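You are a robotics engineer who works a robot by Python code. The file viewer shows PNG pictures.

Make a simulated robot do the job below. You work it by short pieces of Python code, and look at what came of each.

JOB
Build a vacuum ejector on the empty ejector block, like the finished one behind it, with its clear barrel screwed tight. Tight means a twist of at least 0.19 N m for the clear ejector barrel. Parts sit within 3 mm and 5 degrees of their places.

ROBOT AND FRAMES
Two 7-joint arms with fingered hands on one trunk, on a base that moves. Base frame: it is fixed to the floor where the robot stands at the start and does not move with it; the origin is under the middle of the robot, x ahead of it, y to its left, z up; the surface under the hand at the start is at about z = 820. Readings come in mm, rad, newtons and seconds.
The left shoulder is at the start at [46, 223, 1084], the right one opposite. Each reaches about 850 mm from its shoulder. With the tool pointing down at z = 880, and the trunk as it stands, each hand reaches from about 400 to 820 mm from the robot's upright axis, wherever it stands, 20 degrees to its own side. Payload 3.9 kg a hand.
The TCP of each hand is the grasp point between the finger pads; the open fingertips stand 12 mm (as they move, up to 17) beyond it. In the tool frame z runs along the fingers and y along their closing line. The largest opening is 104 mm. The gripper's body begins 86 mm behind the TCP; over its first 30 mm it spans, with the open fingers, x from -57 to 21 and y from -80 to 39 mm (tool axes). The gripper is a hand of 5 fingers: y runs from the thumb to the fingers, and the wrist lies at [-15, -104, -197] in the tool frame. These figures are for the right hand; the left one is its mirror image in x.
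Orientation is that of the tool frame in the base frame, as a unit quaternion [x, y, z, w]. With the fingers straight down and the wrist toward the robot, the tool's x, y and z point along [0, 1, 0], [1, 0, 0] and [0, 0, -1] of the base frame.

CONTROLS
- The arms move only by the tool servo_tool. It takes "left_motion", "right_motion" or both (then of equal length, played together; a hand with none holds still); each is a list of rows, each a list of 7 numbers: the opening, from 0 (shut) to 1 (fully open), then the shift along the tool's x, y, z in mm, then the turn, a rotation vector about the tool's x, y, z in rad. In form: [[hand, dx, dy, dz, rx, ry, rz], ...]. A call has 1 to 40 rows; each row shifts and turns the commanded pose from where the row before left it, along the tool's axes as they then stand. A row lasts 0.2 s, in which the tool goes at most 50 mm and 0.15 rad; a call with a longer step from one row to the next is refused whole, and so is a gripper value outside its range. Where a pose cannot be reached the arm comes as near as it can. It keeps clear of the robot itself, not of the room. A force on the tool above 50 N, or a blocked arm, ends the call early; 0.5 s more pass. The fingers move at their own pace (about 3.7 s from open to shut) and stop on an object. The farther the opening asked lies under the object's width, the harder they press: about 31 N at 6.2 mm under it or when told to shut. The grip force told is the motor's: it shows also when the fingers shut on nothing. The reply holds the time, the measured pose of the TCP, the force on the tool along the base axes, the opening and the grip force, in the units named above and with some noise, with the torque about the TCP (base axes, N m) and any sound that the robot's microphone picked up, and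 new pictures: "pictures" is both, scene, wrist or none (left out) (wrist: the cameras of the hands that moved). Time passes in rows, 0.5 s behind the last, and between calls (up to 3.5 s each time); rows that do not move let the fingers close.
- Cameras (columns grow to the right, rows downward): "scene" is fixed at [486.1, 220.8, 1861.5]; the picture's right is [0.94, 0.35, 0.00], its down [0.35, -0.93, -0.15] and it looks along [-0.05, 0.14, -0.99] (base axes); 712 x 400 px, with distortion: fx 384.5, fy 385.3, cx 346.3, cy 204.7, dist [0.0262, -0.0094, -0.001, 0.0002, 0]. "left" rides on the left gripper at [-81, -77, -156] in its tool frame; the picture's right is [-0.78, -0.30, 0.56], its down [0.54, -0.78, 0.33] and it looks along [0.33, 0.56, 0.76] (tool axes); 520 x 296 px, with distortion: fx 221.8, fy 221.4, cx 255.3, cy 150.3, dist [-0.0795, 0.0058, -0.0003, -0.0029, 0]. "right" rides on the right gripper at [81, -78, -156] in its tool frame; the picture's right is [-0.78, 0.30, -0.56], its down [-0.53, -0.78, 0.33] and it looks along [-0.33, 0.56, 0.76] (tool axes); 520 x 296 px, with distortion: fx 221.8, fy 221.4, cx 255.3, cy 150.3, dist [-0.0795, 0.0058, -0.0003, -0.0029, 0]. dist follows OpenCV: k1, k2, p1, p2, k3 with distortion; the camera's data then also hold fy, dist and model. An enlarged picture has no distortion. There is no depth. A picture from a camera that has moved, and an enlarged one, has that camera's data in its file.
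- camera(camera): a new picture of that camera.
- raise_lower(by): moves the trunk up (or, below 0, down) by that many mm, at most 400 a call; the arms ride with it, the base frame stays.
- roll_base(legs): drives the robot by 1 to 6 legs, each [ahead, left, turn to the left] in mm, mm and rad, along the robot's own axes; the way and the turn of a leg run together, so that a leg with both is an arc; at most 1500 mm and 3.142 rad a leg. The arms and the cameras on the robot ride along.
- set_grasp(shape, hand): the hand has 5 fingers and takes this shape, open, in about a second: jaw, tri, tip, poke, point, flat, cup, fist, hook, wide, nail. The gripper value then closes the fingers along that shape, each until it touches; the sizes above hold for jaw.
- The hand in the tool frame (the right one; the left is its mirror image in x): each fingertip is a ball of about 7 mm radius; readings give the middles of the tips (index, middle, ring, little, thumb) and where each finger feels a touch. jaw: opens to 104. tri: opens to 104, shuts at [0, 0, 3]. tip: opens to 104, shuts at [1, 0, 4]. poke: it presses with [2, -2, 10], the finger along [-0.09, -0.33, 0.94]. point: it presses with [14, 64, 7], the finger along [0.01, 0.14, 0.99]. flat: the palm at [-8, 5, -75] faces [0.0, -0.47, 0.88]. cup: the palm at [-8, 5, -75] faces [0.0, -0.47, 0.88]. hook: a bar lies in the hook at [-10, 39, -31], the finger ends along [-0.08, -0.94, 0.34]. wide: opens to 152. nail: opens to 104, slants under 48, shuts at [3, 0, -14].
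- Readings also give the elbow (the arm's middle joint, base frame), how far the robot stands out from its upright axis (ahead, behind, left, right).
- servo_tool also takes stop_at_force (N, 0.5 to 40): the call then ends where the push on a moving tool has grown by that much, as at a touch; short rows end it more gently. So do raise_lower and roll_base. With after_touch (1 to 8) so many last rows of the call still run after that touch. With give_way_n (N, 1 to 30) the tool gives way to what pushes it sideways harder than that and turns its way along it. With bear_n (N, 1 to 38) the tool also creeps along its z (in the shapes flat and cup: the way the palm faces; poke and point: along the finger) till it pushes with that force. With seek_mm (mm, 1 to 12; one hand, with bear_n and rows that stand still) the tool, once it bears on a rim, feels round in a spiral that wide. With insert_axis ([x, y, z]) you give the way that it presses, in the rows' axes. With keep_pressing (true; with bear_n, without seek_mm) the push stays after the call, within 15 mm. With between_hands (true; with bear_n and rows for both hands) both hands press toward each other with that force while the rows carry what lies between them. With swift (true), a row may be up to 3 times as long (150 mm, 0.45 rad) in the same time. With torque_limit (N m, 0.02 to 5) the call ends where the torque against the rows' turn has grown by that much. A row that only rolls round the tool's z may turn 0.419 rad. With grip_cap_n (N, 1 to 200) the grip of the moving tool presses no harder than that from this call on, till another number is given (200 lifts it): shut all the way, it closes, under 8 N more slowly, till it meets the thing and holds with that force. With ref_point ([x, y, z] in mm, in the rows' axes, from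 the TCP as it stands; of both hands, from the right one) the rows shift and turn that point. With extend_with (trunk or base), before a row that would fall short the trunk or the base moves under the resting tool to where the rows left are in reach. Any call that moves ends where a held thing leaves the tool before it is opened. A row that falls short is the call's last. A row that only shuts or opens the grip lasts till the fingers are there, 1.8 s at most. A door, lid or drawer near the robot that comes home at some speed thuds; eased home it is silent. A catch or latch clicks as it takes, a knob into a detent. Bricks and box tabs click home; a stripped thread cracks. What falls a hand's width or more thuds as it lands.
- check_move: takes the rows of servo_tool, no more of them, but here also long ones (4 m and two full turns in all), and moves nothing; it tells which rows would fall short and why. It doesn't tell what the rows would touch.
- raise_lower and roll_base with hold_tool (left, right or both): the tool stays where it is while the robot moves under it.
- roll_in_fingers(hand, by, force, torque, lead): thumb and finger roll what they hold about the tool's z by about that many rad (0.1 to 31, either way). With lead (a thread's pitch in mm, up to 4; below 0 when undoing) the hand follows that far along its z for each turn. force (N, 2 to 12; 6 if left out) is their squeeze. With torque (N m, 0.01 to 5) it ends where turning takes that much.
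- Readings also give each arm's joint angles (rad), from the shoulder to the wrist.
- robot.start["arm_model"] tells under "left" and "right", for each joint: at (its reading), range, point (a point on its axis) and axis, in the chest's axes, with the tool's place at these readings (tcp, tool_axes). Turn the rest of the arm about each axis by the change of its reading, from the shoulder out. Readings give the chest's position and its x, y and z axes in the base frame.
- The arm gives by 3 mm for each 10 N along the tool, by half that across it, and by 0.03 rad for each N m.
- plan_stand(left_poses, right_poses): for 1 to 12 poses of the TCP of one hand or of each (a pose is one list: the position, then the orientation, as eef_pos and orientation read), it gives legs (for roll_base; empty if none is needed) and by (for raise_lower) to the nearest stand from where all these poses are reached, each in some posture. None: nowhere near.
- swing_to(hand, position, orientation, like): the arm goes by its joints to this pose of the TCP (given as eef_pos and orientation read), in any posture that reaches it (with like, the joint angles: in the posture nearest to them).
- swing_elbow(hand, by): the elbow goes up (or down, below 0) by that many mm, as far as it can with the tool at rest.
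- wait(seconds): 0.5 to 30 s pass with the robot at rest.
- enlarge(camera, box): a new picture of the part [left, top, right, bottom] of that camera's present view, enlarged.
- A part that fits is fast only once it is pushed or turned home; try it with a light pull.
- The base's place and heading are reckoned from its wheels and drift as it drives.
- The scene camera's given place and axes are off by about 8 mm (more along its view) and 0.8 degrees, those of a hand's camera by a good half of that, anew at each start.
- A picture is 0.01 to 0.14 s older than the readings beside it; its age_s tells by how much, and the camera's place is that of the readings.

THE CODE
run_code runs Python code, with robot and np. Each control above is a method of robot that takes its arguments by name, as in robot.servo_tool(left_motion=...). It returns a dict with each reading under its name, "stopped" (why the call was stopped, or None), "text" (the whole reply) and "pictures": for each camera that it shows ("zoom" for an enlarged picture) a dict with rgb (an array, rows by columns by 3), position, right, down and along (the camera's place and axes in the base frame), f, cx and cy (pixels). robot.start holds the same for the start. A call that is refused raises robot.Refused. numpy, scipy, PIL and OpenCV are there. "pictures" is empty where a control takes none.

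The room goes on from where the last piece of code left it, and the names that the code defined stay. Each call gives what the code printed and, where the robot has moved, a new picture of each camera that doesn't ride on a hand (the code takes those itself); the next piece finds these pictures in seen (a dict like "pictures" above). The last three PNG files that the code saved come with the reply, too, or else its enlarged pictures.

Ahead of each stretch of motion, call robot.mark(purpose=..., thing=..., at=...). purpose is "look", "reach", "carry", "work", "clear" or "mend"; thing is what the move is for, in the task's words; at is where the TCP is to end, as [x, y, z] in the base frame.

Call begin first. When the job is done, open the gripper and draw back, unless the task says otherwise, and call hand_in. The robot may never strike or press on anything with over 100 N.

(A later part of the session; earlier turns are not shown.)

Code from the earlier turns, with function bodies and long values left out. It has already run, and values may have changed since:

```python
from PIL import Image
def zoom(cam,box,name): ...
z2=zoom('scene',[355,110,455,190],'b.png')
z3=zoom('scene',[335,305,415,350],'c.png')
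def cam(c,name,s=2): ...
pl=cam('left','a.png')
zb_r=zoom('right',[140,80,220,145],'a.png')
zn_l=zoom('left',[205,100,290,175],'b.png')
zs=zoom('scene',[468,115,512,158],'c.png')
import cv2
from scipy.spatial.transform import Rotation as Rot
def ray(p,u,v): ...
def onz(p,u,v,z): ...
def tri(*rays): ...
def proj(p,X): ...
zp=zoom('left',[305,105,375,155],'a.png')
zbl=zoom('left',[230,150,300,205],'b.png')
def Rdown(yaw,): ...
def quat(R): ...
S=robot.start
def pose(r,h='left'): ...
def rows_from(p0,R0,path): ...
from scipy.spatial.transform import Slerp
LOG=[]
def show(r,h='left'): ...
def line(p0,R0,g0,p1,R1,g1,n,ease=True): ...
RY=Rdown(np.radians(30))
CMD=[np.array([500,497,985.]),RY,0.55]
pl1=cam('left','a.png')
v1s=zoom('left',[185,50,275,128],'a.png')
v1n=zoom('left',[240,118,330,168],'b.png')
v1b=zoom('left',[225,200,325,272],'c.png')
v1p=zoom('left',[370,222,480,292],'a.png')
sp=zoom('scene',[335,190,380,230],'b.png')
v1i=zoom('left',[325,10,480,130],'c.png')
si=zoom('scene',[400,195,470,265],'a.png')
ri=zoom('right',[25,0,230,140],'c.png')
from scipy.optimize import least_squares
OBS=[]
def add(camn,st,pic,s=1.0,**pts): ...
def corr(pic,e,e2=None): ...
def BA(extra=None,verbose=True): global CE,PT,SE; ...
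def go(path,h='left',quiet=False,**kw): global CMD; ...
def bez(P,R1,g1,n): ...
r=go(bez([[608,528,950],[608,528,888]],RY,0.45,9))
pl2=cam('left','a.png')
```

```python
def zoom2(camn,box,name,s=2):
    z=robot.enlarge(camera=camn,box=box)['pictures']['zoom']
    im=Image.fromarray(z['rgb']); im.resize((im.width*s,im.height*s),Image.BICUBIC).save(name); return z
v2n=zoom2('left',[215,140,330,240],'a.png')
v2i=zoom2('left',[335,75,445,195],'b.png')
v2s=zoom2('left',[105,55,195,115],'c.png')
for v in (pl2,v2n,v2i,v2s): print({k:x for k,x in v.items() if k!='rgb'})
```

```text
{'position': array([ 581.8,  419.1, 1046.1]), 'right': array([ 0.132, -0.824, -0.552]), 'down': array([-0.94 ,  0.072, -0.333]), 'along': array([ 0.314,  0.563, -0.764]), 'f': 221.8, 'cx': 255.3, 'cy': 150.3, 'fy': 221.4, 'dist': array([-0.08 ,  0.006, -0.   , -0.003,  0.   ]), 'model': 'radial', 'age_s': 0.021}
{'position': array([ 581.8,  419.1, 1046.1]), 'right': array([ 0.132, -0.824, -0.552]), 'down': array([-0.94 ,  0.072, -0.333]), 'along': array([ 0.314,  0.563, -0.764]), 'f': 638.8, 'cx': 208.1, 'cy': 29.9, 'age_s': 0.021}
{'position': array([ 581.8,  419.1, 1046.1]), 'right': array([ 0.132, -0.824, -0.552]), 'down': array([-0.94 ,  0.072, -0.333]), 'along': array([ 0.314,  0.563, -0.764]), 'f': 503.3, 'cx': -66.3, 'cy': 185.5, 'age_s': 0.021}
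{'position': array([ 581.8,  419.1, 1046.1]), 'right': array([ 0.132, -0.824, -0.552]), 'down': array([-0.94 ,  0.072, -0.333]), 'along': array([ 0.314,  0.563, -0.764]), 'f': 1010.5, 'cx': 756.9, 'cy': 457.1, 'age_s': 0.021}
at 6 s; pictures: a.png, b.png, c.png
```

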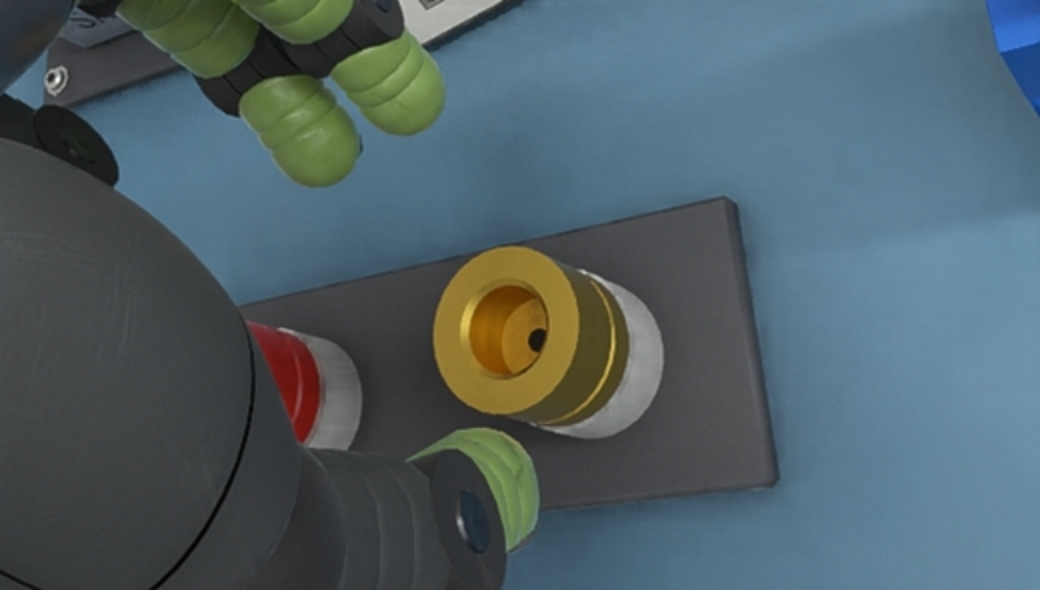

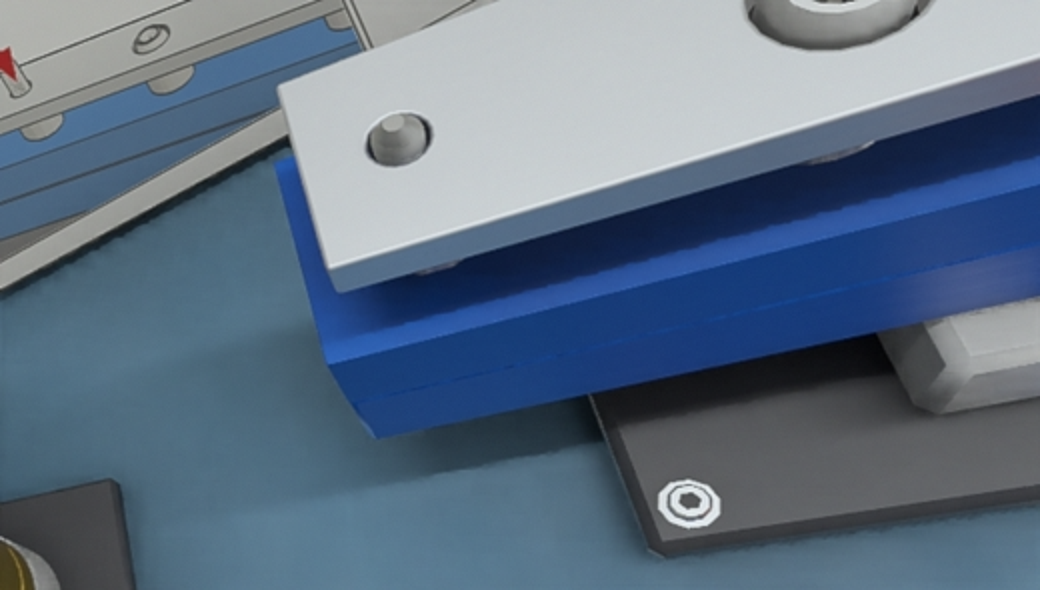

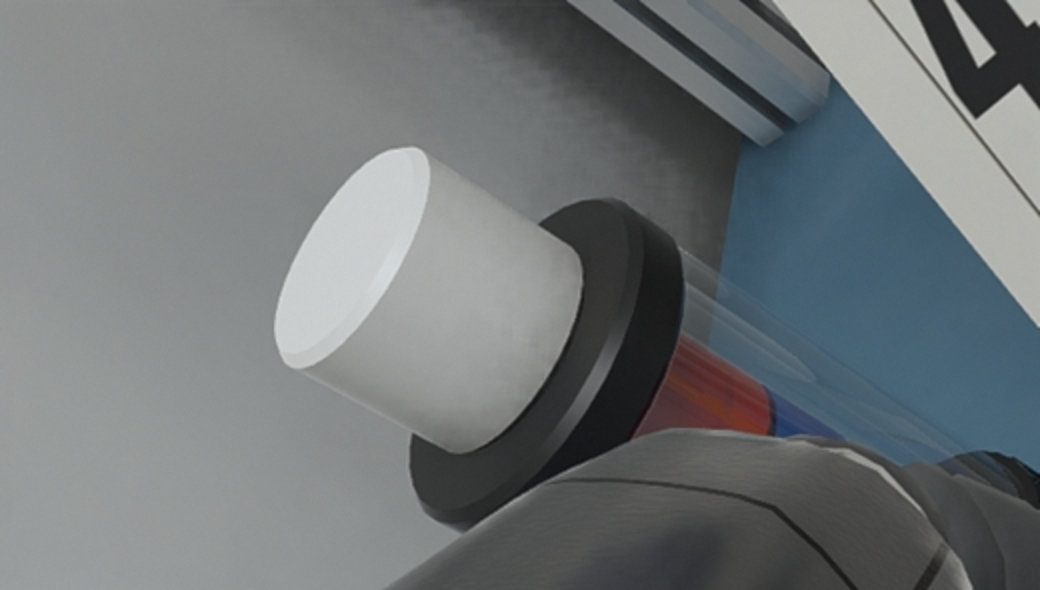

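```python
def h2(u,v): return ((u+.5)/2-.5,(v+.5)/2-.5)
add('left','L2',v2n,yel=h2(506,330),SA=h2(55,78))
add('scene','S',zs,SA=(162,123))
add('left','L2',v2i,I1=h2(689,501),K1=h2(329,268),K2=h2(278,88))
add('left','L2',v2s,stop=h2(348,253))
BA()
def circ(c,rad,n=72,R=np.eye(3)):
    a=np.linspace(0,2*np.pi,n,endpoint=False)
    return np.array(c)+(R@np.stack([rad*np.cos(a),rad*np.sin(a),0*a])).T
def overlay(pic,sets,name,s=2):
    im=np.array(Image.fromarray(pic['rgb']).resize((pic['rgb'].shape[1]*s,pic['rgb'].shape[0]*s),Image.BICUBIC))
    for P,col in sets:
        for u,v in proj(pic,P):
            if abs(u)<5000 and abs(v)<5000: cv2.circle(im,(int(round((u+.5)*s-.5)),int(round((v+.5)*s-.5))),1,col,-1)
    Image.fromarray(im).save(name)
q=corr(v2n,CE['left'],SE['L2'])
p,R=pose(r)
tips=np.array([[-8.7,30,3.7],[8.7,30,4.0],[0,-30.3,2.8]])
Rc=np.stack([q['right'],q['down'],q['along']],1)
y=PT['yel']
overlay(q,[(circ(y,13.5),(255,0,0)),(circ(y,7.5),(255,0,0)),(circ(y-[0,0,18],13.5),(255,0,255)),(circ(y-[0,0,32],15),(0,255,255))]+[(circ(p+R@t,7,R=Rc),(255,0,0)) for t in tips],'a.png')
q=corr(v1s,CE['left'],SE['L1']);s_=PT['stop']
overlay(q,[(circ(s_,15),(255,0,0)),(circ(s_-[0,0,22],15),(255,0,0)),(circ(s_-[0,0,22],24),(255,0,0))]+[(circ([s_[0],s_[1],PT['boss'][2]+k*18],13.5),(0,255,0)) for k in range(4)]+[(circ(s_-[0,0,102],24),(0,255,255))],'b.png',3)
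```

```text
rms 0.4549892378081426
  big K1 L1 [-2.428 -0.062]
scene [-2.03  -3.009  5.353] [10.521 -0.727  3.483] sd [4.17  4.129 3.795]
left [0.678 1.666 4.82 ] [-3.941  0.446 -6.453] sd [2.314 1.831 2.936]
right [ 1.504  0.297 -8.51 ] [ 2.779 -6.464 -0.094] sd [2.525 2.375 4.031]
L0 [0.007 0.031 0.108] [-0.175  0.079 -0.012]
L1 [-0.131  0.054 -0.138] [-0.167 -0.535 -0.592]
L2 [ 0.131 -0.07   0.048] [0.203 0.463 0.378]
R0 [ 0.014  0.003 -0.028] [ 0.104 -0.198 -0.004]
S [-0.005 -0.007  0.005] [ 0.103 -0.009  0.042]
A [415.8 597.7 831.1] [1.5 1.5 3.7]
B [480.7 611.5 831.1] [1.5 1.5 3.7]
C [432.  523.1 831.1] [1.6 1.5 3.7]
D [496.5 537.1 831.1] [1.6 1.5 3.7]
I1 [631.9 404.5 833.1] [2.  1.8 3.7]
I2 [693.  124.5 833.1] [2.7 2.3 3.7]
K1 [641.7 443.8 916.3] [1.9 1.7 3.6]
K2 [670.5 450.4 916.2] [1.9 1.7 3.6]
P1 [432.8 401.7 831.1] [1.8 1.7 3.6]
P2 [468.1 409.4 831.1] [1.8 1.7 3.6]
P3 [446.9 337.1 831.1] [1.9 1.8 3.6]
P4 [482.1 344.9 831.1] [1.9 1.8 3.6]
SA [670.8 694.1 830.6] [1.7 2.  4. ]
SC [686.8 619.6 831.1] [1.8 1.7 3.7]
bar [598.6 100.9 925.3] [2.6 2.2 3.7]
blue [579.9 655.7 860.4] [1.6 1.8 3.8]
boss [455.8 567.6 870. ] [1.6 1.5 3.8]
red [594.1 592.5 860.4] [1.7 1.7 3.8]
stop [710.9 664.2 960.1] [1.7 1.8 3.6]
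yel [607.3 528.7 860.4] [1.7 1.7 3.7]
at 6 s; pictures: a.png, b.png
```

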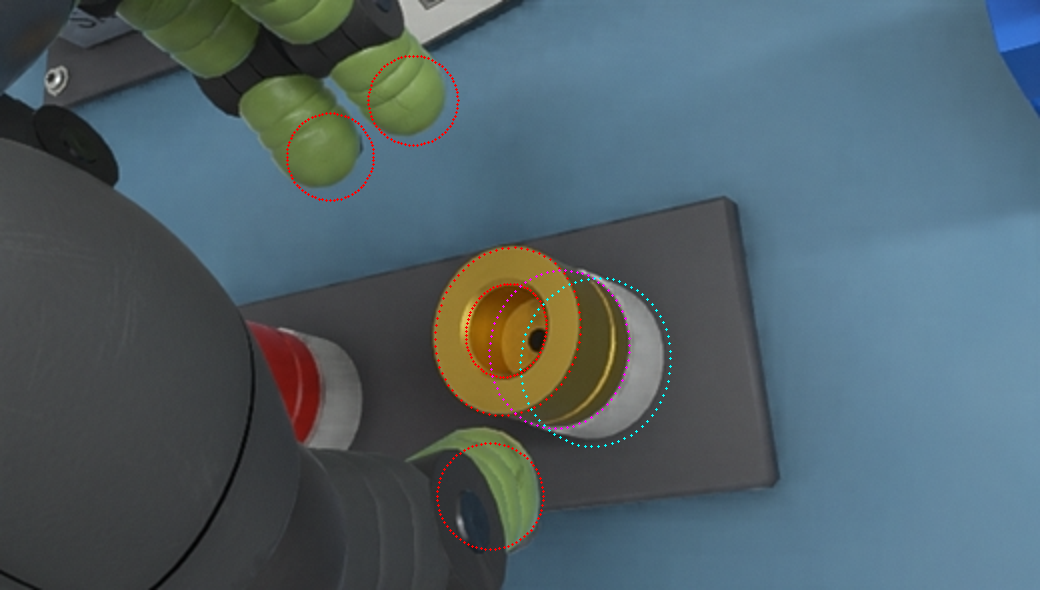

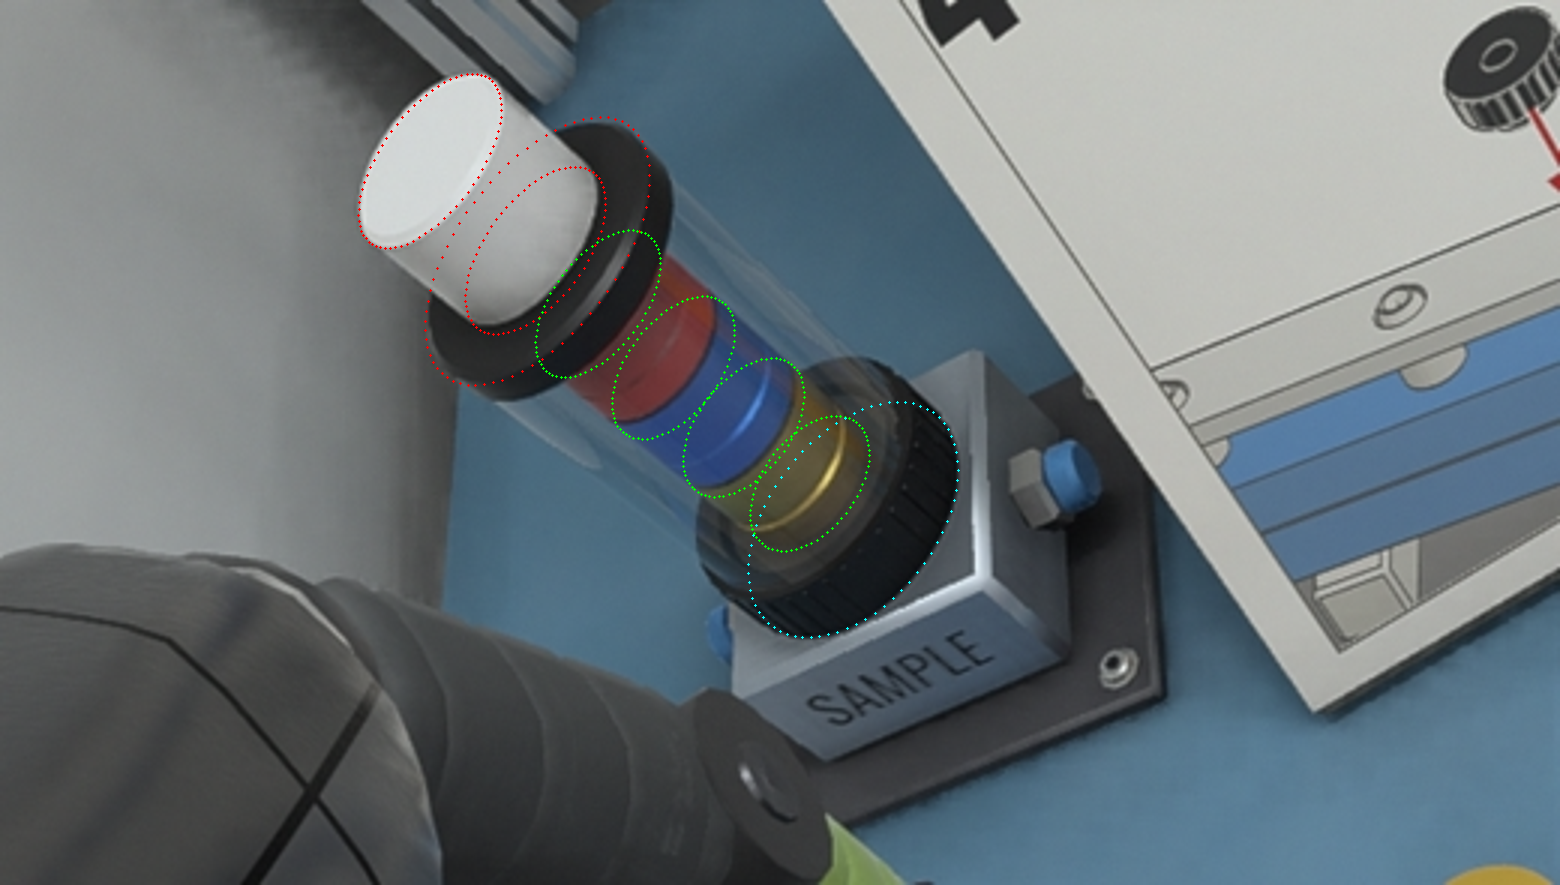

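```python
pL2,RL2=pose(r)
# nominal camera pose in the tool frame
Cn=np.mean([pose(a)[1].T@(np.array(b['position'])-pose(a)[0]) for a,b in [(S,pl),(LOG[1],pl1),(LOG[2],pl2)]],0)
RCn=Rot.from_matrix([pose(a)[1].T@np.stack([b['right'],b['down'],b['along']],1) for a,b in [(S,pl),(LOG[1],pl1),(LOG[2],pl2)]]).mean().as_matrix()
print(Cn,RCn.T)
def intool(pic):
    q=dict(pic);q['position']=Cn;q['right'],q['down'],q['along']=RCn.T;return q
def toolof(pic):
    Rc=np.stack([pic['right'],pic['down'],pic['along']],1);U,_,Vt=np.linalg.svd(Rc@RCn.T);R=U@Vt
    return np.array(pic['position'])-R@Cn,R
def ex(ce,se,pt):
    q=corr(intool(v2n),ce['left'])
    return list(((proj(q,tips[:2])-np.array([h2(405,95),h2(318,144)]))/2.5).ravel())+[(pt['SA'][2]-pt['D'][2])/.1]
BA(ex)
y=PT['yel'];tgt=y-RY[:,1]*1.0+[0,0,-5];print('target',tgt)
```

```text
[ -82.056  -76.715 -155.849] [[-0.776 -0.297  0.556]
 [ 0.535 -0.777  0.332]
 [ 0.334  0.556  0.762]]
rms 0.4483935583625305
  big K1 L1 [-2.459 -0.035]
scene [-2.751 -3.787  7.63 ] [ 9.577 -1.125  3.801] sd [4.147 3.92  3.151]
left [1.925 3.665 6.173] [-3.28   1.459 -6.805] sd [0.742 0.78  2.36 ]
right [ 0.545  1.123 -7.544] [ 1.198 -6.976 -0.769] sd [2.274 2.299 3.448]
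L0 [0.054 0.003 0.081] [-0.031  0.35  -0.058]
L1 [-0.176  0.075 -0.083] [-0.237 -0.75  -0.543]
L2 [ 0.12  -0.106  0.029] [0.278 0.37  0.403]
R0 [ 0.005  0.011 -0.026] [ 0.047 -0.206 -0.031]
S [-0.007 -0.009  0.006] [ 0.097 -0.014  0.045]
A [414.7 597.4 828.5] [0.9 1.3 2. ]
B [479.6 611.3 828.5] [0.9 1.4 2. ]
C [430.9 522.9 828.5] [1.  1.3 2. ]
D [495.5 536.9 828.5] [1.  1.3 2. ]
I1 [630.8 404.2 830.9] [1.3 1.5 2.4]
I2 [691.8 124.2 830.9] [2.1 1.9 2.4]
K1 [640.6 443.6 913.8] [1.2 1.5 2.1]
K2 [669.4 450.1 913.8] [1.2 1.5 2.1]
P1 [431.7 401.4 828.7] [1.2 1.3 1.9]
P2 [467.  409.1 828.7] [1.2 1.3 1.9]
P3 [445.8 336.9 828.7] [1.3 1.4 1.9]
P4 [481.  344.6 828.7] [1.3 1.4 1.9]
SA [669.6 693.5 828.5] [1.  1.6 2. ]
SC [685.8 619.2 828.5] [1.  1.6 2. ]
bar [597.4 100.7 923.6] [2.  1.8 2.8]
blue [578.9 655.3 857.9] [1.  1.6 2.3]
boss [454.7 567.4 867.4] [1.  1.3 2.3]
red [593.1 592.2 857.9] [1.  1.6 2.3]
stop [709.9 663.9 957.6] [1.  1.7 2. ]
yel [606.2 528.4 857.9] [1.  1.4 2.1]
target [605.326 527.946 852.882]
at 6 s; pictures: none, as the robot has not moved
```

```python
def sync(r,h='left'):
    # restate the commanded pose in measured terms
    CMD[0]=np.array(r[h+'_eef_pos'],float)
sync(r)
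robot.mark(purpose='reach',thing='yellow nozzle',at=tgt.round(1).tolist())
path=bez([[tgt[0],tgt[1],875],tgt],RY,0.40,5)
r=go(path,stop_at_force=6)
if not r['stopped']:
    v3a=zoom2('left',[195,125,310,225],'a.png')
    r=go([(tgt,RY,0.0),(tgt,RY,0.0)],grip_cap_n=16)
    v3b=zoom2('left',[195,125,310,225],'b.png')
```

```text
clock: 8.5
left_eef_pos: [604.5, 528.7, 853.0]
left_orientation: [0.501, 0.866, -0.003, 0.001]
left_force: [-0.7, -0.2, 0.0]
left_wrist_torque: [0.04, 0.0, 0.02]
left_width: 42.0
left_gripper_force: 0.2
left_shape: tri
left_fingertips: [[-8.7, 28.0, 3.8], [9.3, 28.1, 4.3], [24.7, -7.4, -55.5], [36.2, -7.8, -60.9], [0.0, -29.3, 3.0]]
left_joint angles: [-0.962, 2.15, 0.648, 1.272, 1.449, -0.705, 0.934]
left_elbow: [222.7, 488.6, 1160.3]
left joints allow a turn about the tool's z of: [1.047, -1.222]
robot x, y, heading: [2.3, -0.4, -0.002]
chest position: [7.4, 1.9, 1088.5]
clock: 10.5
left_eef_pos: [604.7, 528.5, 852.8]
left_orientation: [0.501, 0.866, -0.003, 0.001]
left_force: [0.5, 0.8, 0.8]
left_mean force: [0.4, 0.14, 0.05]
left_wrist_torque: [0.01, 0.02, -0.02]
left_width: 18.9
left_gripper_force: 11.3
left_shape: tri
left_fingertips: [[-9.6, 16.5, 4.7], [9.5, 15.5, 3.8], [23.6, -7.6, -63.2], [35.8, -8.2, -68.5], [-0.3, -18.3, 2.8]]
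left_touch: [[-7.4, 10.8, 3.7], [7.7, 12.6, 3.7], -, -, [0.5, -13.3, 2.1]]
left_joint angles: [-0.962, 2.15, 0.648, 1.272, 1.449, -0.705, 0.935]
left_elbow: [222.7, 488.6, 1160.3]
left joints allow a turn about the tool's z of: [1.047, -1.222]
robot x, y, heading: [2.3, -0.4, -0.002]
chest position: [7.5, 2.0, 1088.5]
at 10 s; pictures: scene, a.png, b.png
```

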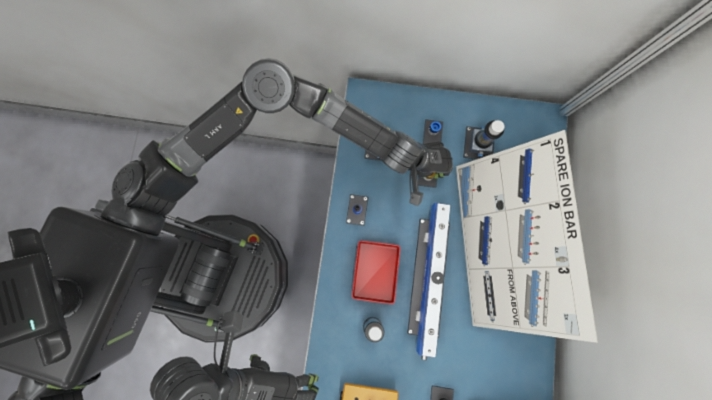

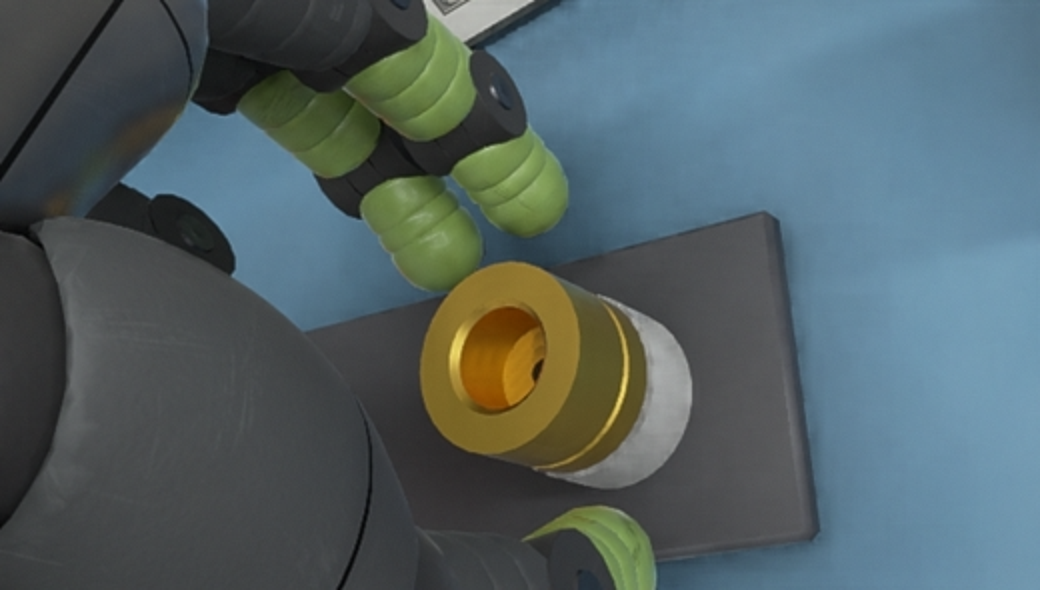

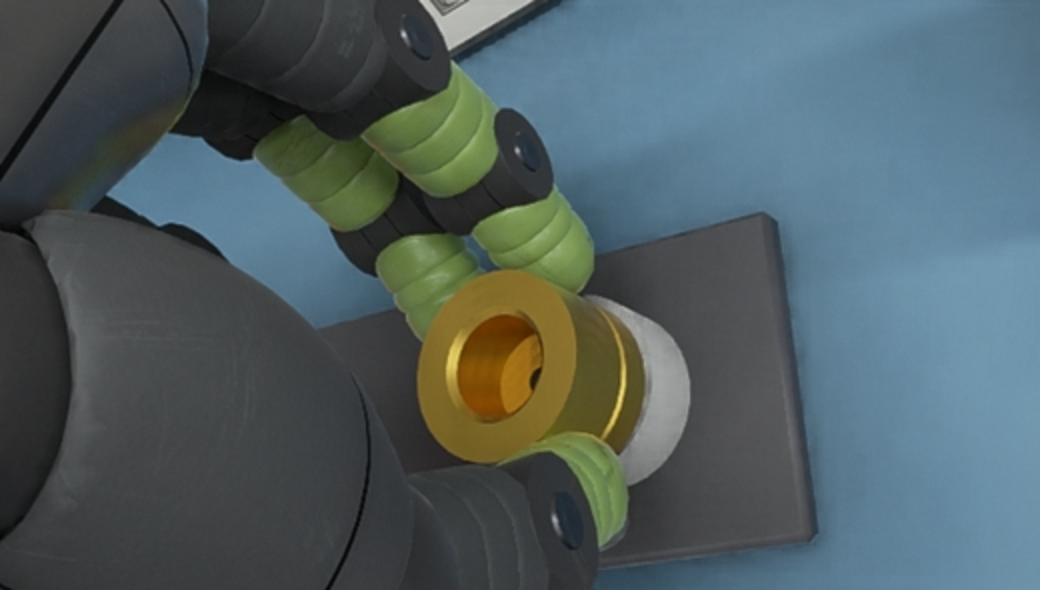

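```python
from scipy.ndimage import map_coordinates,gaussian_filter
def edges(pic,P,k=4,thr=3):
    im=gaussian_filter(pic['rgb'].astype(float),(0.7,0.7,0))
    uv=proj(pic,P);t=np.roll(uv,-1,0)-np.roll(uv,1,0);n=np.stack([t[:,1],-t[:,0]],1);n/=np.linalg.norm(n,axis=1)[:,None]
    s=np.arange(-k,k+.01,.25);out=[];w=[]
    for c,d in zip(uv,n):
        xy=c+s[:,None]*d
        v=np.stack([map_coordinates(im[...,j],[xy[:,1],xy[:,0]],order=1,mode='nearest') for j in range(3)],1)
        g=np.linalg.norm(gaussian_filter(v,(2,0),order=(1,0)),axis=1)*4
        i=int(np.argmax(g));ok=0<i<len(s)-1 and g[i]>thr
        o=0.5*(g[i-1]-g[i+1])/(g[i-1]-2*g[i]+g[i+1]) if ok else 0
        out.append(c+(s[i]+o*.25)*d);w.append(ok)
    return np.array(out),n,np.array(w)
def fitc(pic,c,rad,free=('x','y','r'),mask=None,k=5,R0=np.eye(3)):
    # fit a circle's image; returns centre, radius, tilt
    names=['x','y','z','r','a','b'];v=np.r_[c,rad,0,0].astype(float);idx=[names.index(f) for f in free]
    def model(v): return circ(v[:3],v[3],R=Rot.from_rotvec([v[4],v[5],0]).as_matrix()@R0)
    for kk in (k,3,2):
        E,n,w=edges(pic,model(v),kk)
        if mask is not None: w=w&mask(E)
        def f(x):
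            u=v.copy();u[idx]=x;return ((proj(pic,model(u))-E)*n).sum(1)[w]
        s=least_squares(f,v[idx],loss='cauchy',f_scale=.4);v[idx]=s.x
    return v,float(np.median(np.abs(s.fun))),int(w.sum())
sync(r);g0=CMD[0].copy();print(g0)
b=PT['boss'];over=np.array([b[0]+g0[0]-PT['yel'][0]+0.8,b[1]+g0[1]-PT['yel'][1]+0.4,906])
robot.mark(purpose='carry',thing='yellow nozzle',at=[over[0],over[1],882])
def carry(g0,over,rise,n=9,R1=None):
    path=[(g0+[0,0,d],CMD[1],0.0) for d in (2,6,12,20)]
    keep=CMD[0];CMD[0]=path[-1][0]
    P=[CMD[0],np.r_[g0[:2],rise],np.r_[over[:2],rise],over]
    for i in range(1,n+1):
        t=i/n;s=t*t*(3-2*t)+0.6*t*(1-t)**2;Q=list(P)
        while len(Q)>1: Q=[a+(b-a)*s for a,b in zip(Q,Q[1:])]
        path.append((Q[0],CMD[1],0.0))
    CMD[0]=keep
    return path
r=go(carry(g0,over,925))
pl4=cam('left','a.png')
v4=zoom2('left',[200,140,340,255],'b.png')
```

```text
[604.7 528.5 852.8]
clock: 13.5
left_eef_pos: [453.4, 566.0, 905.7]
left_orientation: [0.501, 0.866, -0.003, 0.001]
left_force: [-0.5, -0.7, -0.6]
left_wrist_torque: [0.03, -0.02, -0.02]
left_width: 18.8
left_gripper_force: 16.3
left_shape: tri
left_fingertips: [[-8.4, 14.7, 4.2], [9.5, 15.5, 3.8], [24.8, -5.1, -65.8], [37.0, -5.3, -70.5], [-0.3, -18.3, 2.8]]
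left_touch: [[-7.2, 11.6, 4.3], [8.3, 11.8, 3.3], -, -, [0.7, -13.6, 3.0]]
left_joint angles: [-0.375, 1.504, 0.625, 1.756, 1.124, -1.199, 0.723]
left_elbow: [54.0, 548.5, 1067.4]
left joints allow a turn about the tool's z of: [2.269, -2.793]
robot x, y, heading: [2.3, -0.4, -0.002]
chest position: [6.7, 2.8, 1089.0]
at 14 s; pictures: scene, a.png, b.png
```

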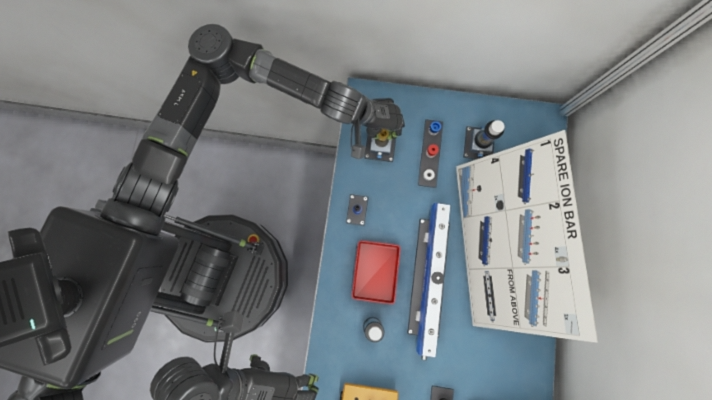

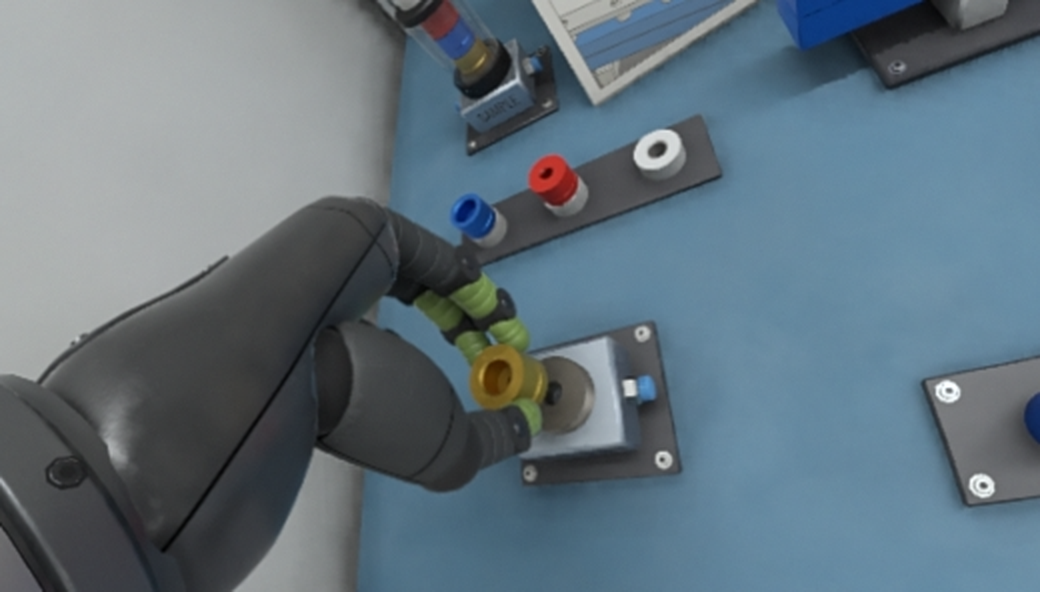

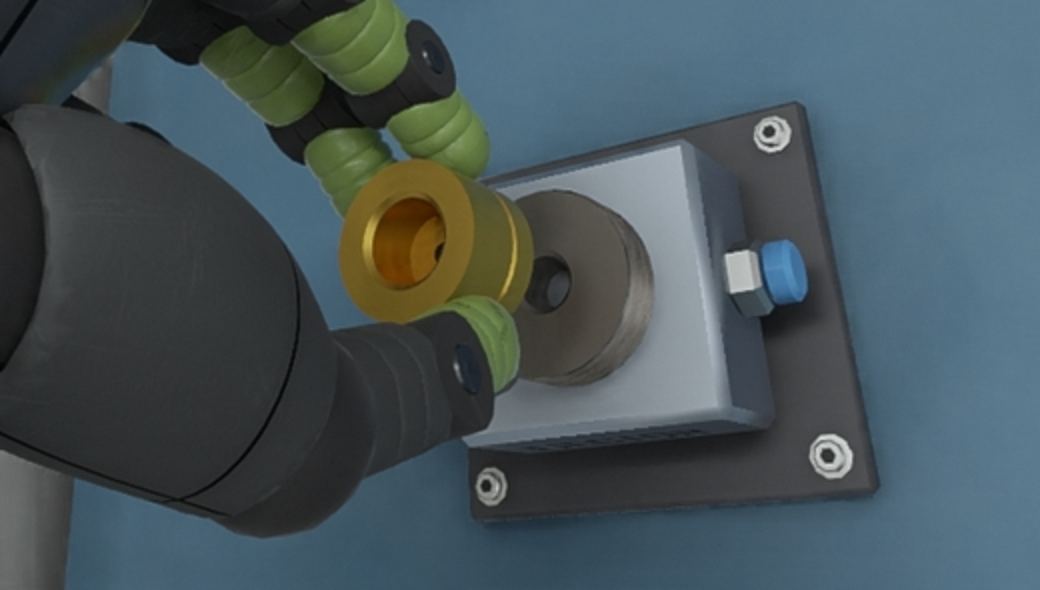

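```python
v4n=zoom2('left',[215,55,350,135],'b.png')
v4s=zoom2('left',[190,0,300,85],'c.png')
q=corr(v3a,CE['left']);f3=fitc(q,PT['yel'],13.4);print('in holder',f3)
print(' with tilt',fitc(q,f3[0][:3],f3[0][3],free='xyrab'))
add('left','L3',v3a,yel=tuple(proj(q,f3[0][:3])[0]))
q2=corr(v2n,CE['left'],SE['L2']);print('L2',fitc(q2,PT['yel'],13.4))
RN=f3[0][3]
p3,R3=toolof(v3a);ct=R3.T@(f3[0][:3]-p3);print('tool frame before',ct)
qt=corr(intool(v3b),CE['left']);print('gripped',fitc(qt,ct,RN,free='xyr'),fitc(qt,ct,RN,free='xyrab'))
qt=corr(intool(v4),CE['left']);fh=fitc(qt,ct,RN,free='xyr');print('held',fh,fitc(qt,ct,RN,free='xyrab'))
q=corr(v4,CE['left']);fb=fitc(q,PT['boss'],18,mask=lambda E:E[:,0]>268);print('boss',fb)
fb2=fitc(q,PT['boss'],6,mask=lambda E:E[:,0]>268,k=3);print('bore',fb2)
p4,R4=toolof(v4);cw=p4+R4@fh[0][:3];print('held world',cw,p4)
overlay(q,[(circ(cw,RN),(255,0,0)),(circ(cw-[0,0,19],RN),(255,0,0)),(circ(fb[0][:3],fb[0][3]),(0,255,0)),(circ(fb2[0][:3],fb2[0][3]),(0,255,0)),(np.array([PT[k] for k in 'ACD']),(255,0,0))],'a.png',3)
```

```text
in holder (array([607.318, 529.212, 857.882,  13.58 ,   0.   ,   0.   ]), 0.06760775987302643, 72)
 with tilt (array([607.323, 529.211, 857.882,  13.576,   0.002,   0.004]), 0.05744605073204438, 72)
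L2 (array([606.458, 528.851, 857.882,  13.543,   0.   ,   0.   ]), 0.08667914545243455, 72)
tool frame before [ 0.257  2.053 -4.624]
gripped (array([ 1.135,  1.211, -4.624, 13.595,  0.   ,  0.   ]), 0.07379917015837213, 72) (array([ 1.134,  1.212, -4.624, 13.583,  0.   ,  0.003]), 0.08452306946593201, 72)
held (array([ 1.707,  0.806, -4.624, 13.543,  0.   ,  0.   ]), 0.1091491365349265, 72) (array([ 1.712,  0.799, -4.624, 13.54 , -0.008, -0.004]), 0.09160161438148184, 72)
boss (array([453.632, 566.674, 867.4  ,  18.031,   0.   ,   0.   ]), 0.3713297732633456, 38)
bore (array([453.523, 567.924, 867.4  ,   6.475,   0.   ,   0.   ]), 0.36745928124550653, 34)
held world [452.586 568.881 911.353] [452.731 566.979 906.737]
at 14 s; pictures: b.png, c.png, a.png
```

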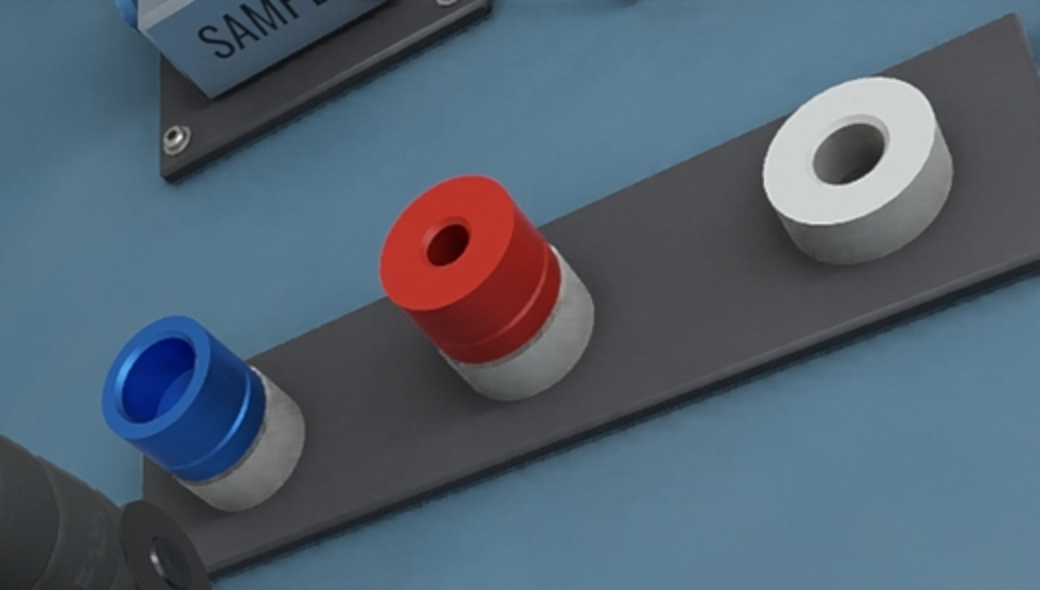

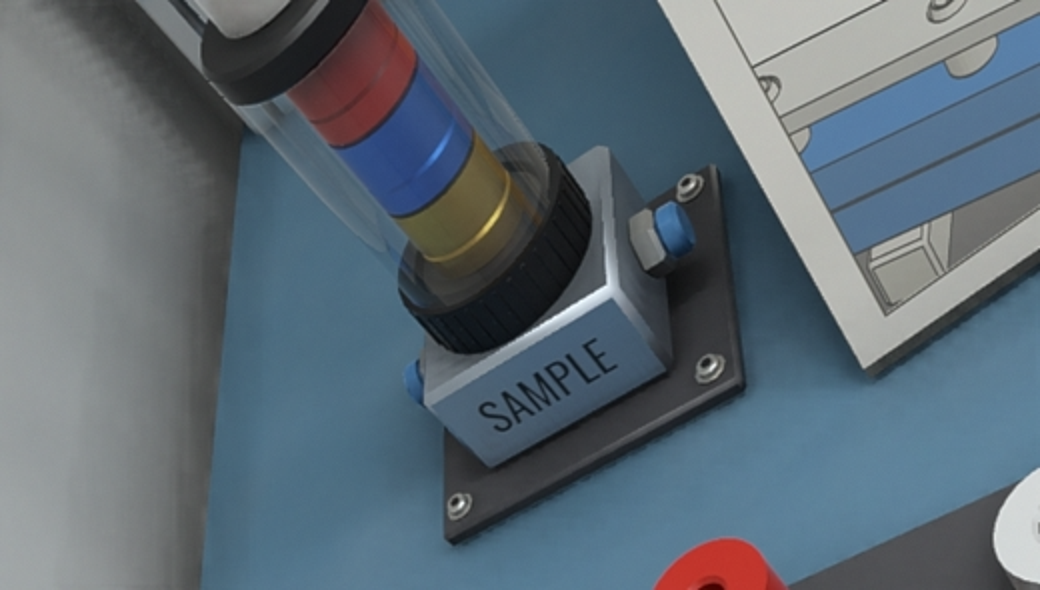

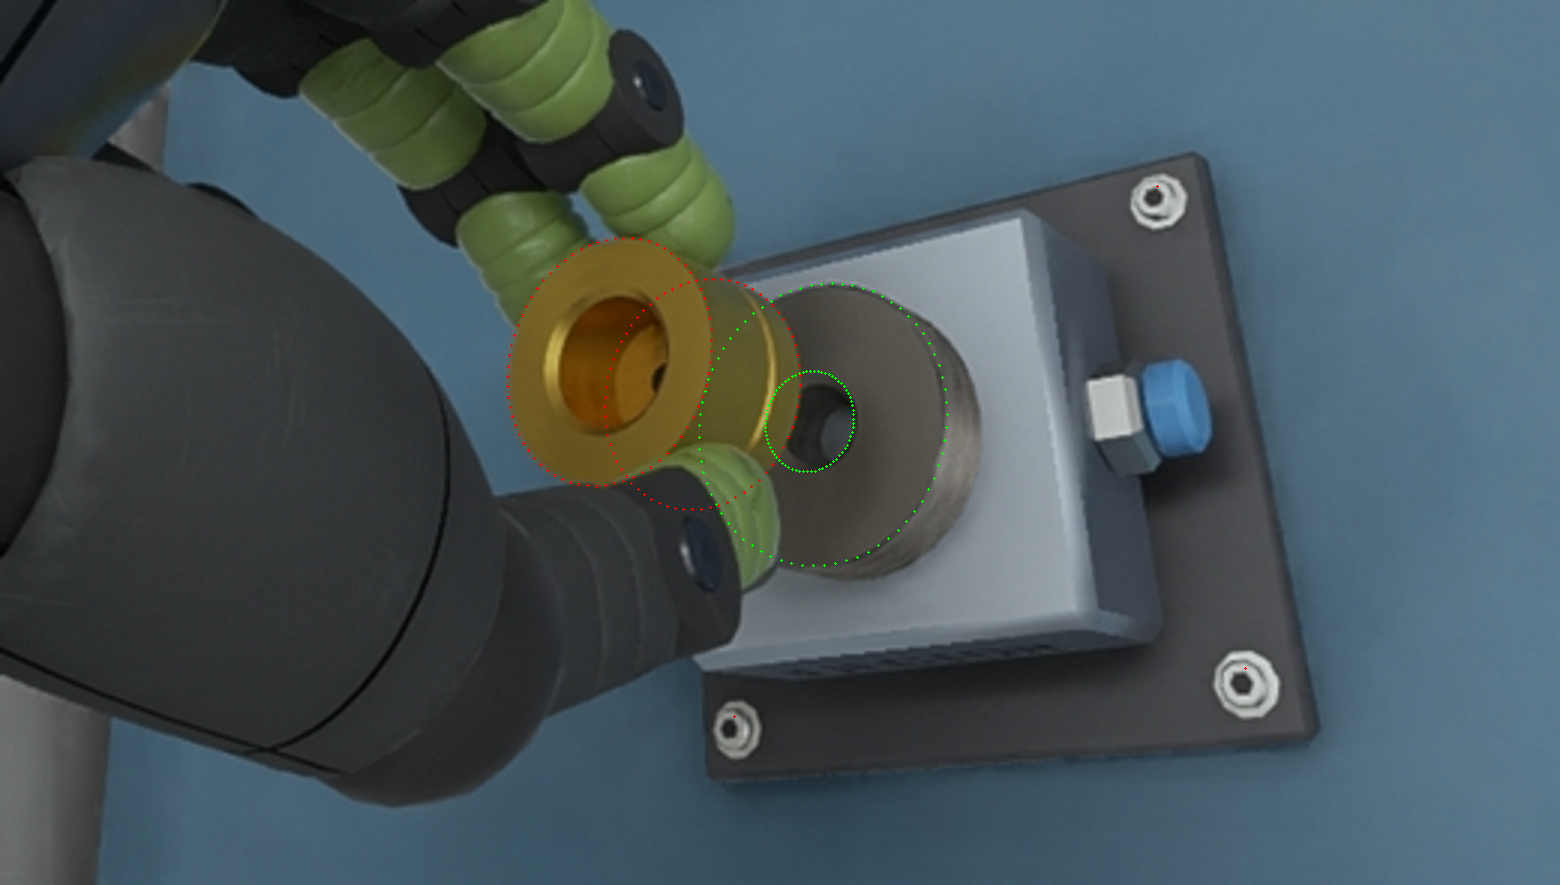

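```python
add('left','L4',v4,D=h2(769,132),C=h2(828,456),A=h2(486,486))
add('left','L4',v4s,SA=h2(457,502),SC=h2(707,364))
q=corr(v4n,CE['left'])
for k,uv in (('red',(448,242)),('blue',(157,377))):
    f=fitc(q,onz(q,*h2(*uv),858),RN);print(k,f);add('left','L4',v4n,**{k:tuple(proj(q,f[0][:3])[0])})
SP=[.7,.7,.7,.002,.002,.002]
def BA(extra=None,verbose=True):
    global CE,SE,PT
    cams=['scene','left','right'];sts=sorted({o[2] for o in OBS});pts=sorted({o[0] for o in OBS})
    x0=[]
    for k in pts:
        oo=[o for o in OBS if o[0]==k]
        x0+=list(PT[k] if k in PT else tri(*[ray(o[3],o[4],o[5]) for o in oo])[0])
    x0=np.r_[np.zeros(18+6*len(sts)),x0]
    def un(x):
        return {c:x[6*i:6*i+6] for i,c in enumerate(cams)},{s:x[18+6*i:24+6*i] for i,s in enumerate(sts)},{k:x[18+6*len(sts)+3*i:21+6*len(sts)+3*i] for i,k in enumerate(pts)}
    def f(x):
        ce,se,pt=un(x);res=[];cache={}
        for k,c,s,pic,u,v,sg in OBS:
            if id(pic) not in cache: cache[id(pic)]=corr(pic,ce[c],se[s])
            res+=list((proj(cache[id(pic)],pt[k])[0]-[u,v])/sg/.7)
        res+=list(ce['scene']/[6,6,10,.009,.009,.009])
        for c in ('left','right'): res+=list(ce[c]/[3,3,5,.005,.005,.005])
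        for s in sts: res+=list(se[s]/SP)
        res+=[(pt[k][2]-pt['D'][2])/.1 for k in ('A','B','C','SC')]
        res+=[(pt[k][2]-pt['P1'][2])/.1 for k in ('P2','P3','P4')]
        res+=[(pt[k][2]-pt['yel'][2])/1 for k in ('red','blue')]
        res+=[(pt['K1'][2]-pt['K2'][2])/.2,(pt['I1'][2]-pt['I2'][2])/.1]
        if extra: res+=extra(ce,se,pt)
        return np.array(res)
    s=least_squares(f,x0,x_scale='jac');s=least_squares(f,s.x,x_scale='jac',loss='soft_l1',f_scale=1.5)
    CE,SE,PT=un(s.x)
    if verbose:
        rr=f(s.x);print('rms',np.sqrt(np.mean(rr[:2*len(OBS)]**2)))
        for i,o in enumerate(OBS):
            if np.abs(rr[2*i:2*i+2]).max()>2: print('  big',o[0],o[2],rr[2*i:2*i+2])
        for c in cams: print(c,CE[c][:3],CE[c][3:]*1e3)
        for k in sts: print(k,SE[k][:3],SE[k][3:]*1e3)
        for k in pts: print(k,PT[k].round(1))
BA(ex)
print('screw centre',np.mean([PT[k] for k in 'ABCD'],0))
q=corr(v3a,CE['left'],SE['L3']);f3=fitc(q,PT['yel'],13.5);RN=f3[0][3];print('RN',RN)
q=corr(v4,CE['left'],SE['L4']);fw=fitc(q,cw,RN,free='xyz',k=8);print('held',fw, fitc(q,fw[0][:3],RN,free='xyzab'))
print('delta',PT['boss']-fw[0][:3])
overlay(q,[(circ(fw[0][:3],RN),(255,0,0)),(circ(fw[0][:3]-[0,0,19],RN),(255,0,0)),(circ(PT['boss'],18),(0,255,0)),(circ(PT['boss'],6.3),(0,255,0)),(np.array([PT[k] for k in 'ACD']),(255,0,0))],'a.png',3)
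```

```text
red (array([591.48 , 592.211, 858.   ,  13.486,   0.   ,   0.   ]), 0.06288369686820697, 72)
blue (array([577.852, 656.046, 858.   ,  13.513,   0.   ,   0.   ]), 0.06457715227668384, 72)
rms 0.5610649843969975
  big K1 L1 [-3.486 -0.064]
scene [-3.772 -5.054  5.816] [ 7.794 -0.148  2.628]
left [1.849 3.748 6.152] [-3.005  1.876 -9.135]
right [ 1.554  1.222 -8.618] [ 1.357 -5.937 -1.11 ]
L0 [-0.019  0.061  0.029] [-0.316  0.496  0.044]
L1 [-0.391  0.353 -0.532] [ 0.209 -1.155 -0.78 ]
L2 [-0.092 -0.287  0.003] [0.636 0.13  1.398]
L3 [ 0.194  0.655 -0.087] [-0.874  0.275 -0.068]
L4 [ 0.378 -1.123  0.804] [ 0.31   0.437 -1.489]
R0 [ 0.08   0.064 -0.112] [ 0.214 -0.769 -0.176]
S [-0.047 -0.06   0.027] [ 0.335 -0.007  0.128]
A [414.5 597.2 828.4]
B [479.5 611.3 828.4]
C [430.8 522.7 828.4]
D [495.4 536.9 828.4]
I1 [631.1 404.3 831.1]
I2 [692.7 123.7 831.1]
K1 [640.8 443.8 914. ]
K2 [669.7 450.4 914. ]
P1 [431.7 401.2 828.8]
P2 [467.  409.  828.8]
P3 [445.9 336.6 828.8]
P4 [481.2 344.3 828.8]
SA [669.9 694.  828.4]
SC [686.1 619.7 828.4]
bar [597.9 100.1 924. ]
blue [578.9 655.7 857.9]
boss [454.6 567.5 867.1]
red [593.2 592.6 857.4]
stop [710.  664.7 957.7]
yel [606.4 528.8 857.6]
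screw centre [455.008 567.04  828.426]
RN 13.564417652261662
held (array([454.086, 569.215, 910.207,  13.564,   0.   ,   0.   ]), 0.12765032422145947, 72) (array([454.009, 568.975, 910.531,  13.564,  -0.006,  -0.01 ]), 0.09003348644814879, 72)
delta [  0.55   -1.741 -43.124]
at 14 s; pictures: a.png
```

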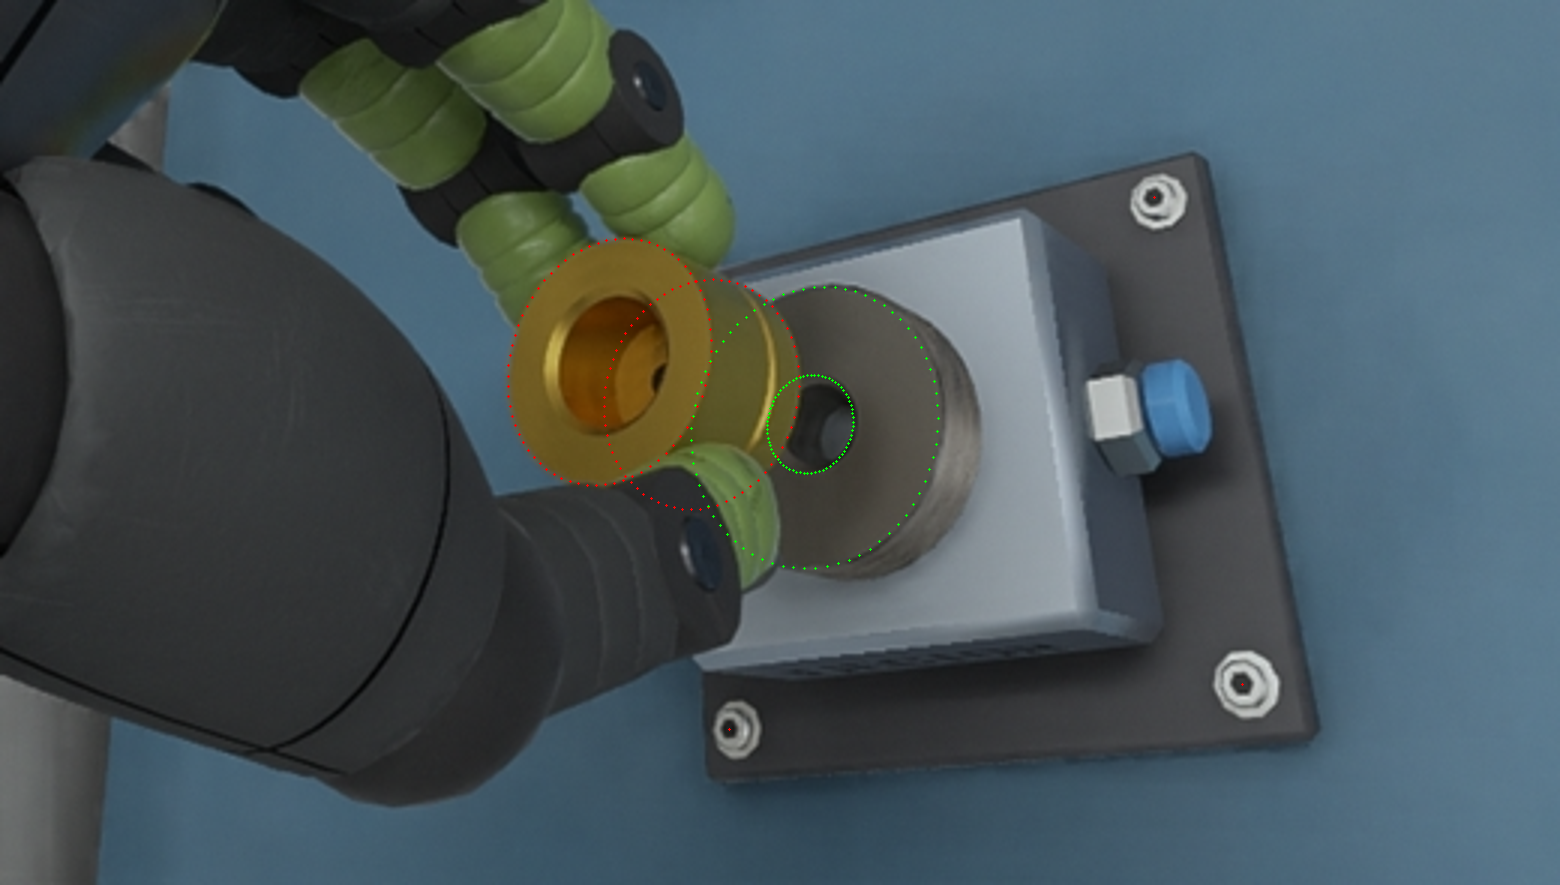

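```python
sync(r);a=CMD[0].copy();d=np.array([0.7,-1.9,0])
path=[(a+d*f+[0,0,-z],RY,0.0) for f,z in [(.4,2),(.8,5),(1,8),(1,11),(1,13),(1,15),(1,17),(1,19),(1,21),(1,22.5),(1,24),(1,25.5),(1,27)]]
r=go(path,stop_at_force=5)
v5=zoom2('left',[200,140,340,255],'a.png')
```

```text
clock: 16.5
left_eef_pos: [455.2, 565.4, 880.5]
left_orientation: [0.499, 0.866, -0.002, 0.002]
left_force: [-1.1, 0.2, 2.0]
left_wrist_torque: [0.04, 0.02, 0.0]
left_width: 18.9
left_gripper_force: 16.1
left_shape: tri
left_fingertips: [[-8.4, 14.7, 4.2], [9.5, 15.5, 3.8], [24.8, -5.1, -65.8], [37.0, -5.3, -70.5], [-0.3, -18.3, 2.8]]
left_touch: [[-6.9, 10.6, 4.2], [8.1, 10.3, 3.9], -, -, [1.0, -13.2, 3.5]]
left_joint angles: [-0.403, 1.506, 0.569, 1.759, 1.094, -1.126, 0.764]
left_elbow: [54.7, 551.5, 1065.5]
left joints allow a turn about the tool's z of: [2.094, -2.618]
robot x, y, heading: [2.3, -0.4, -0.002]
chest position: [6.2, 2.7, 1089.0]
at 17 s; pictures: scene, a.png
```

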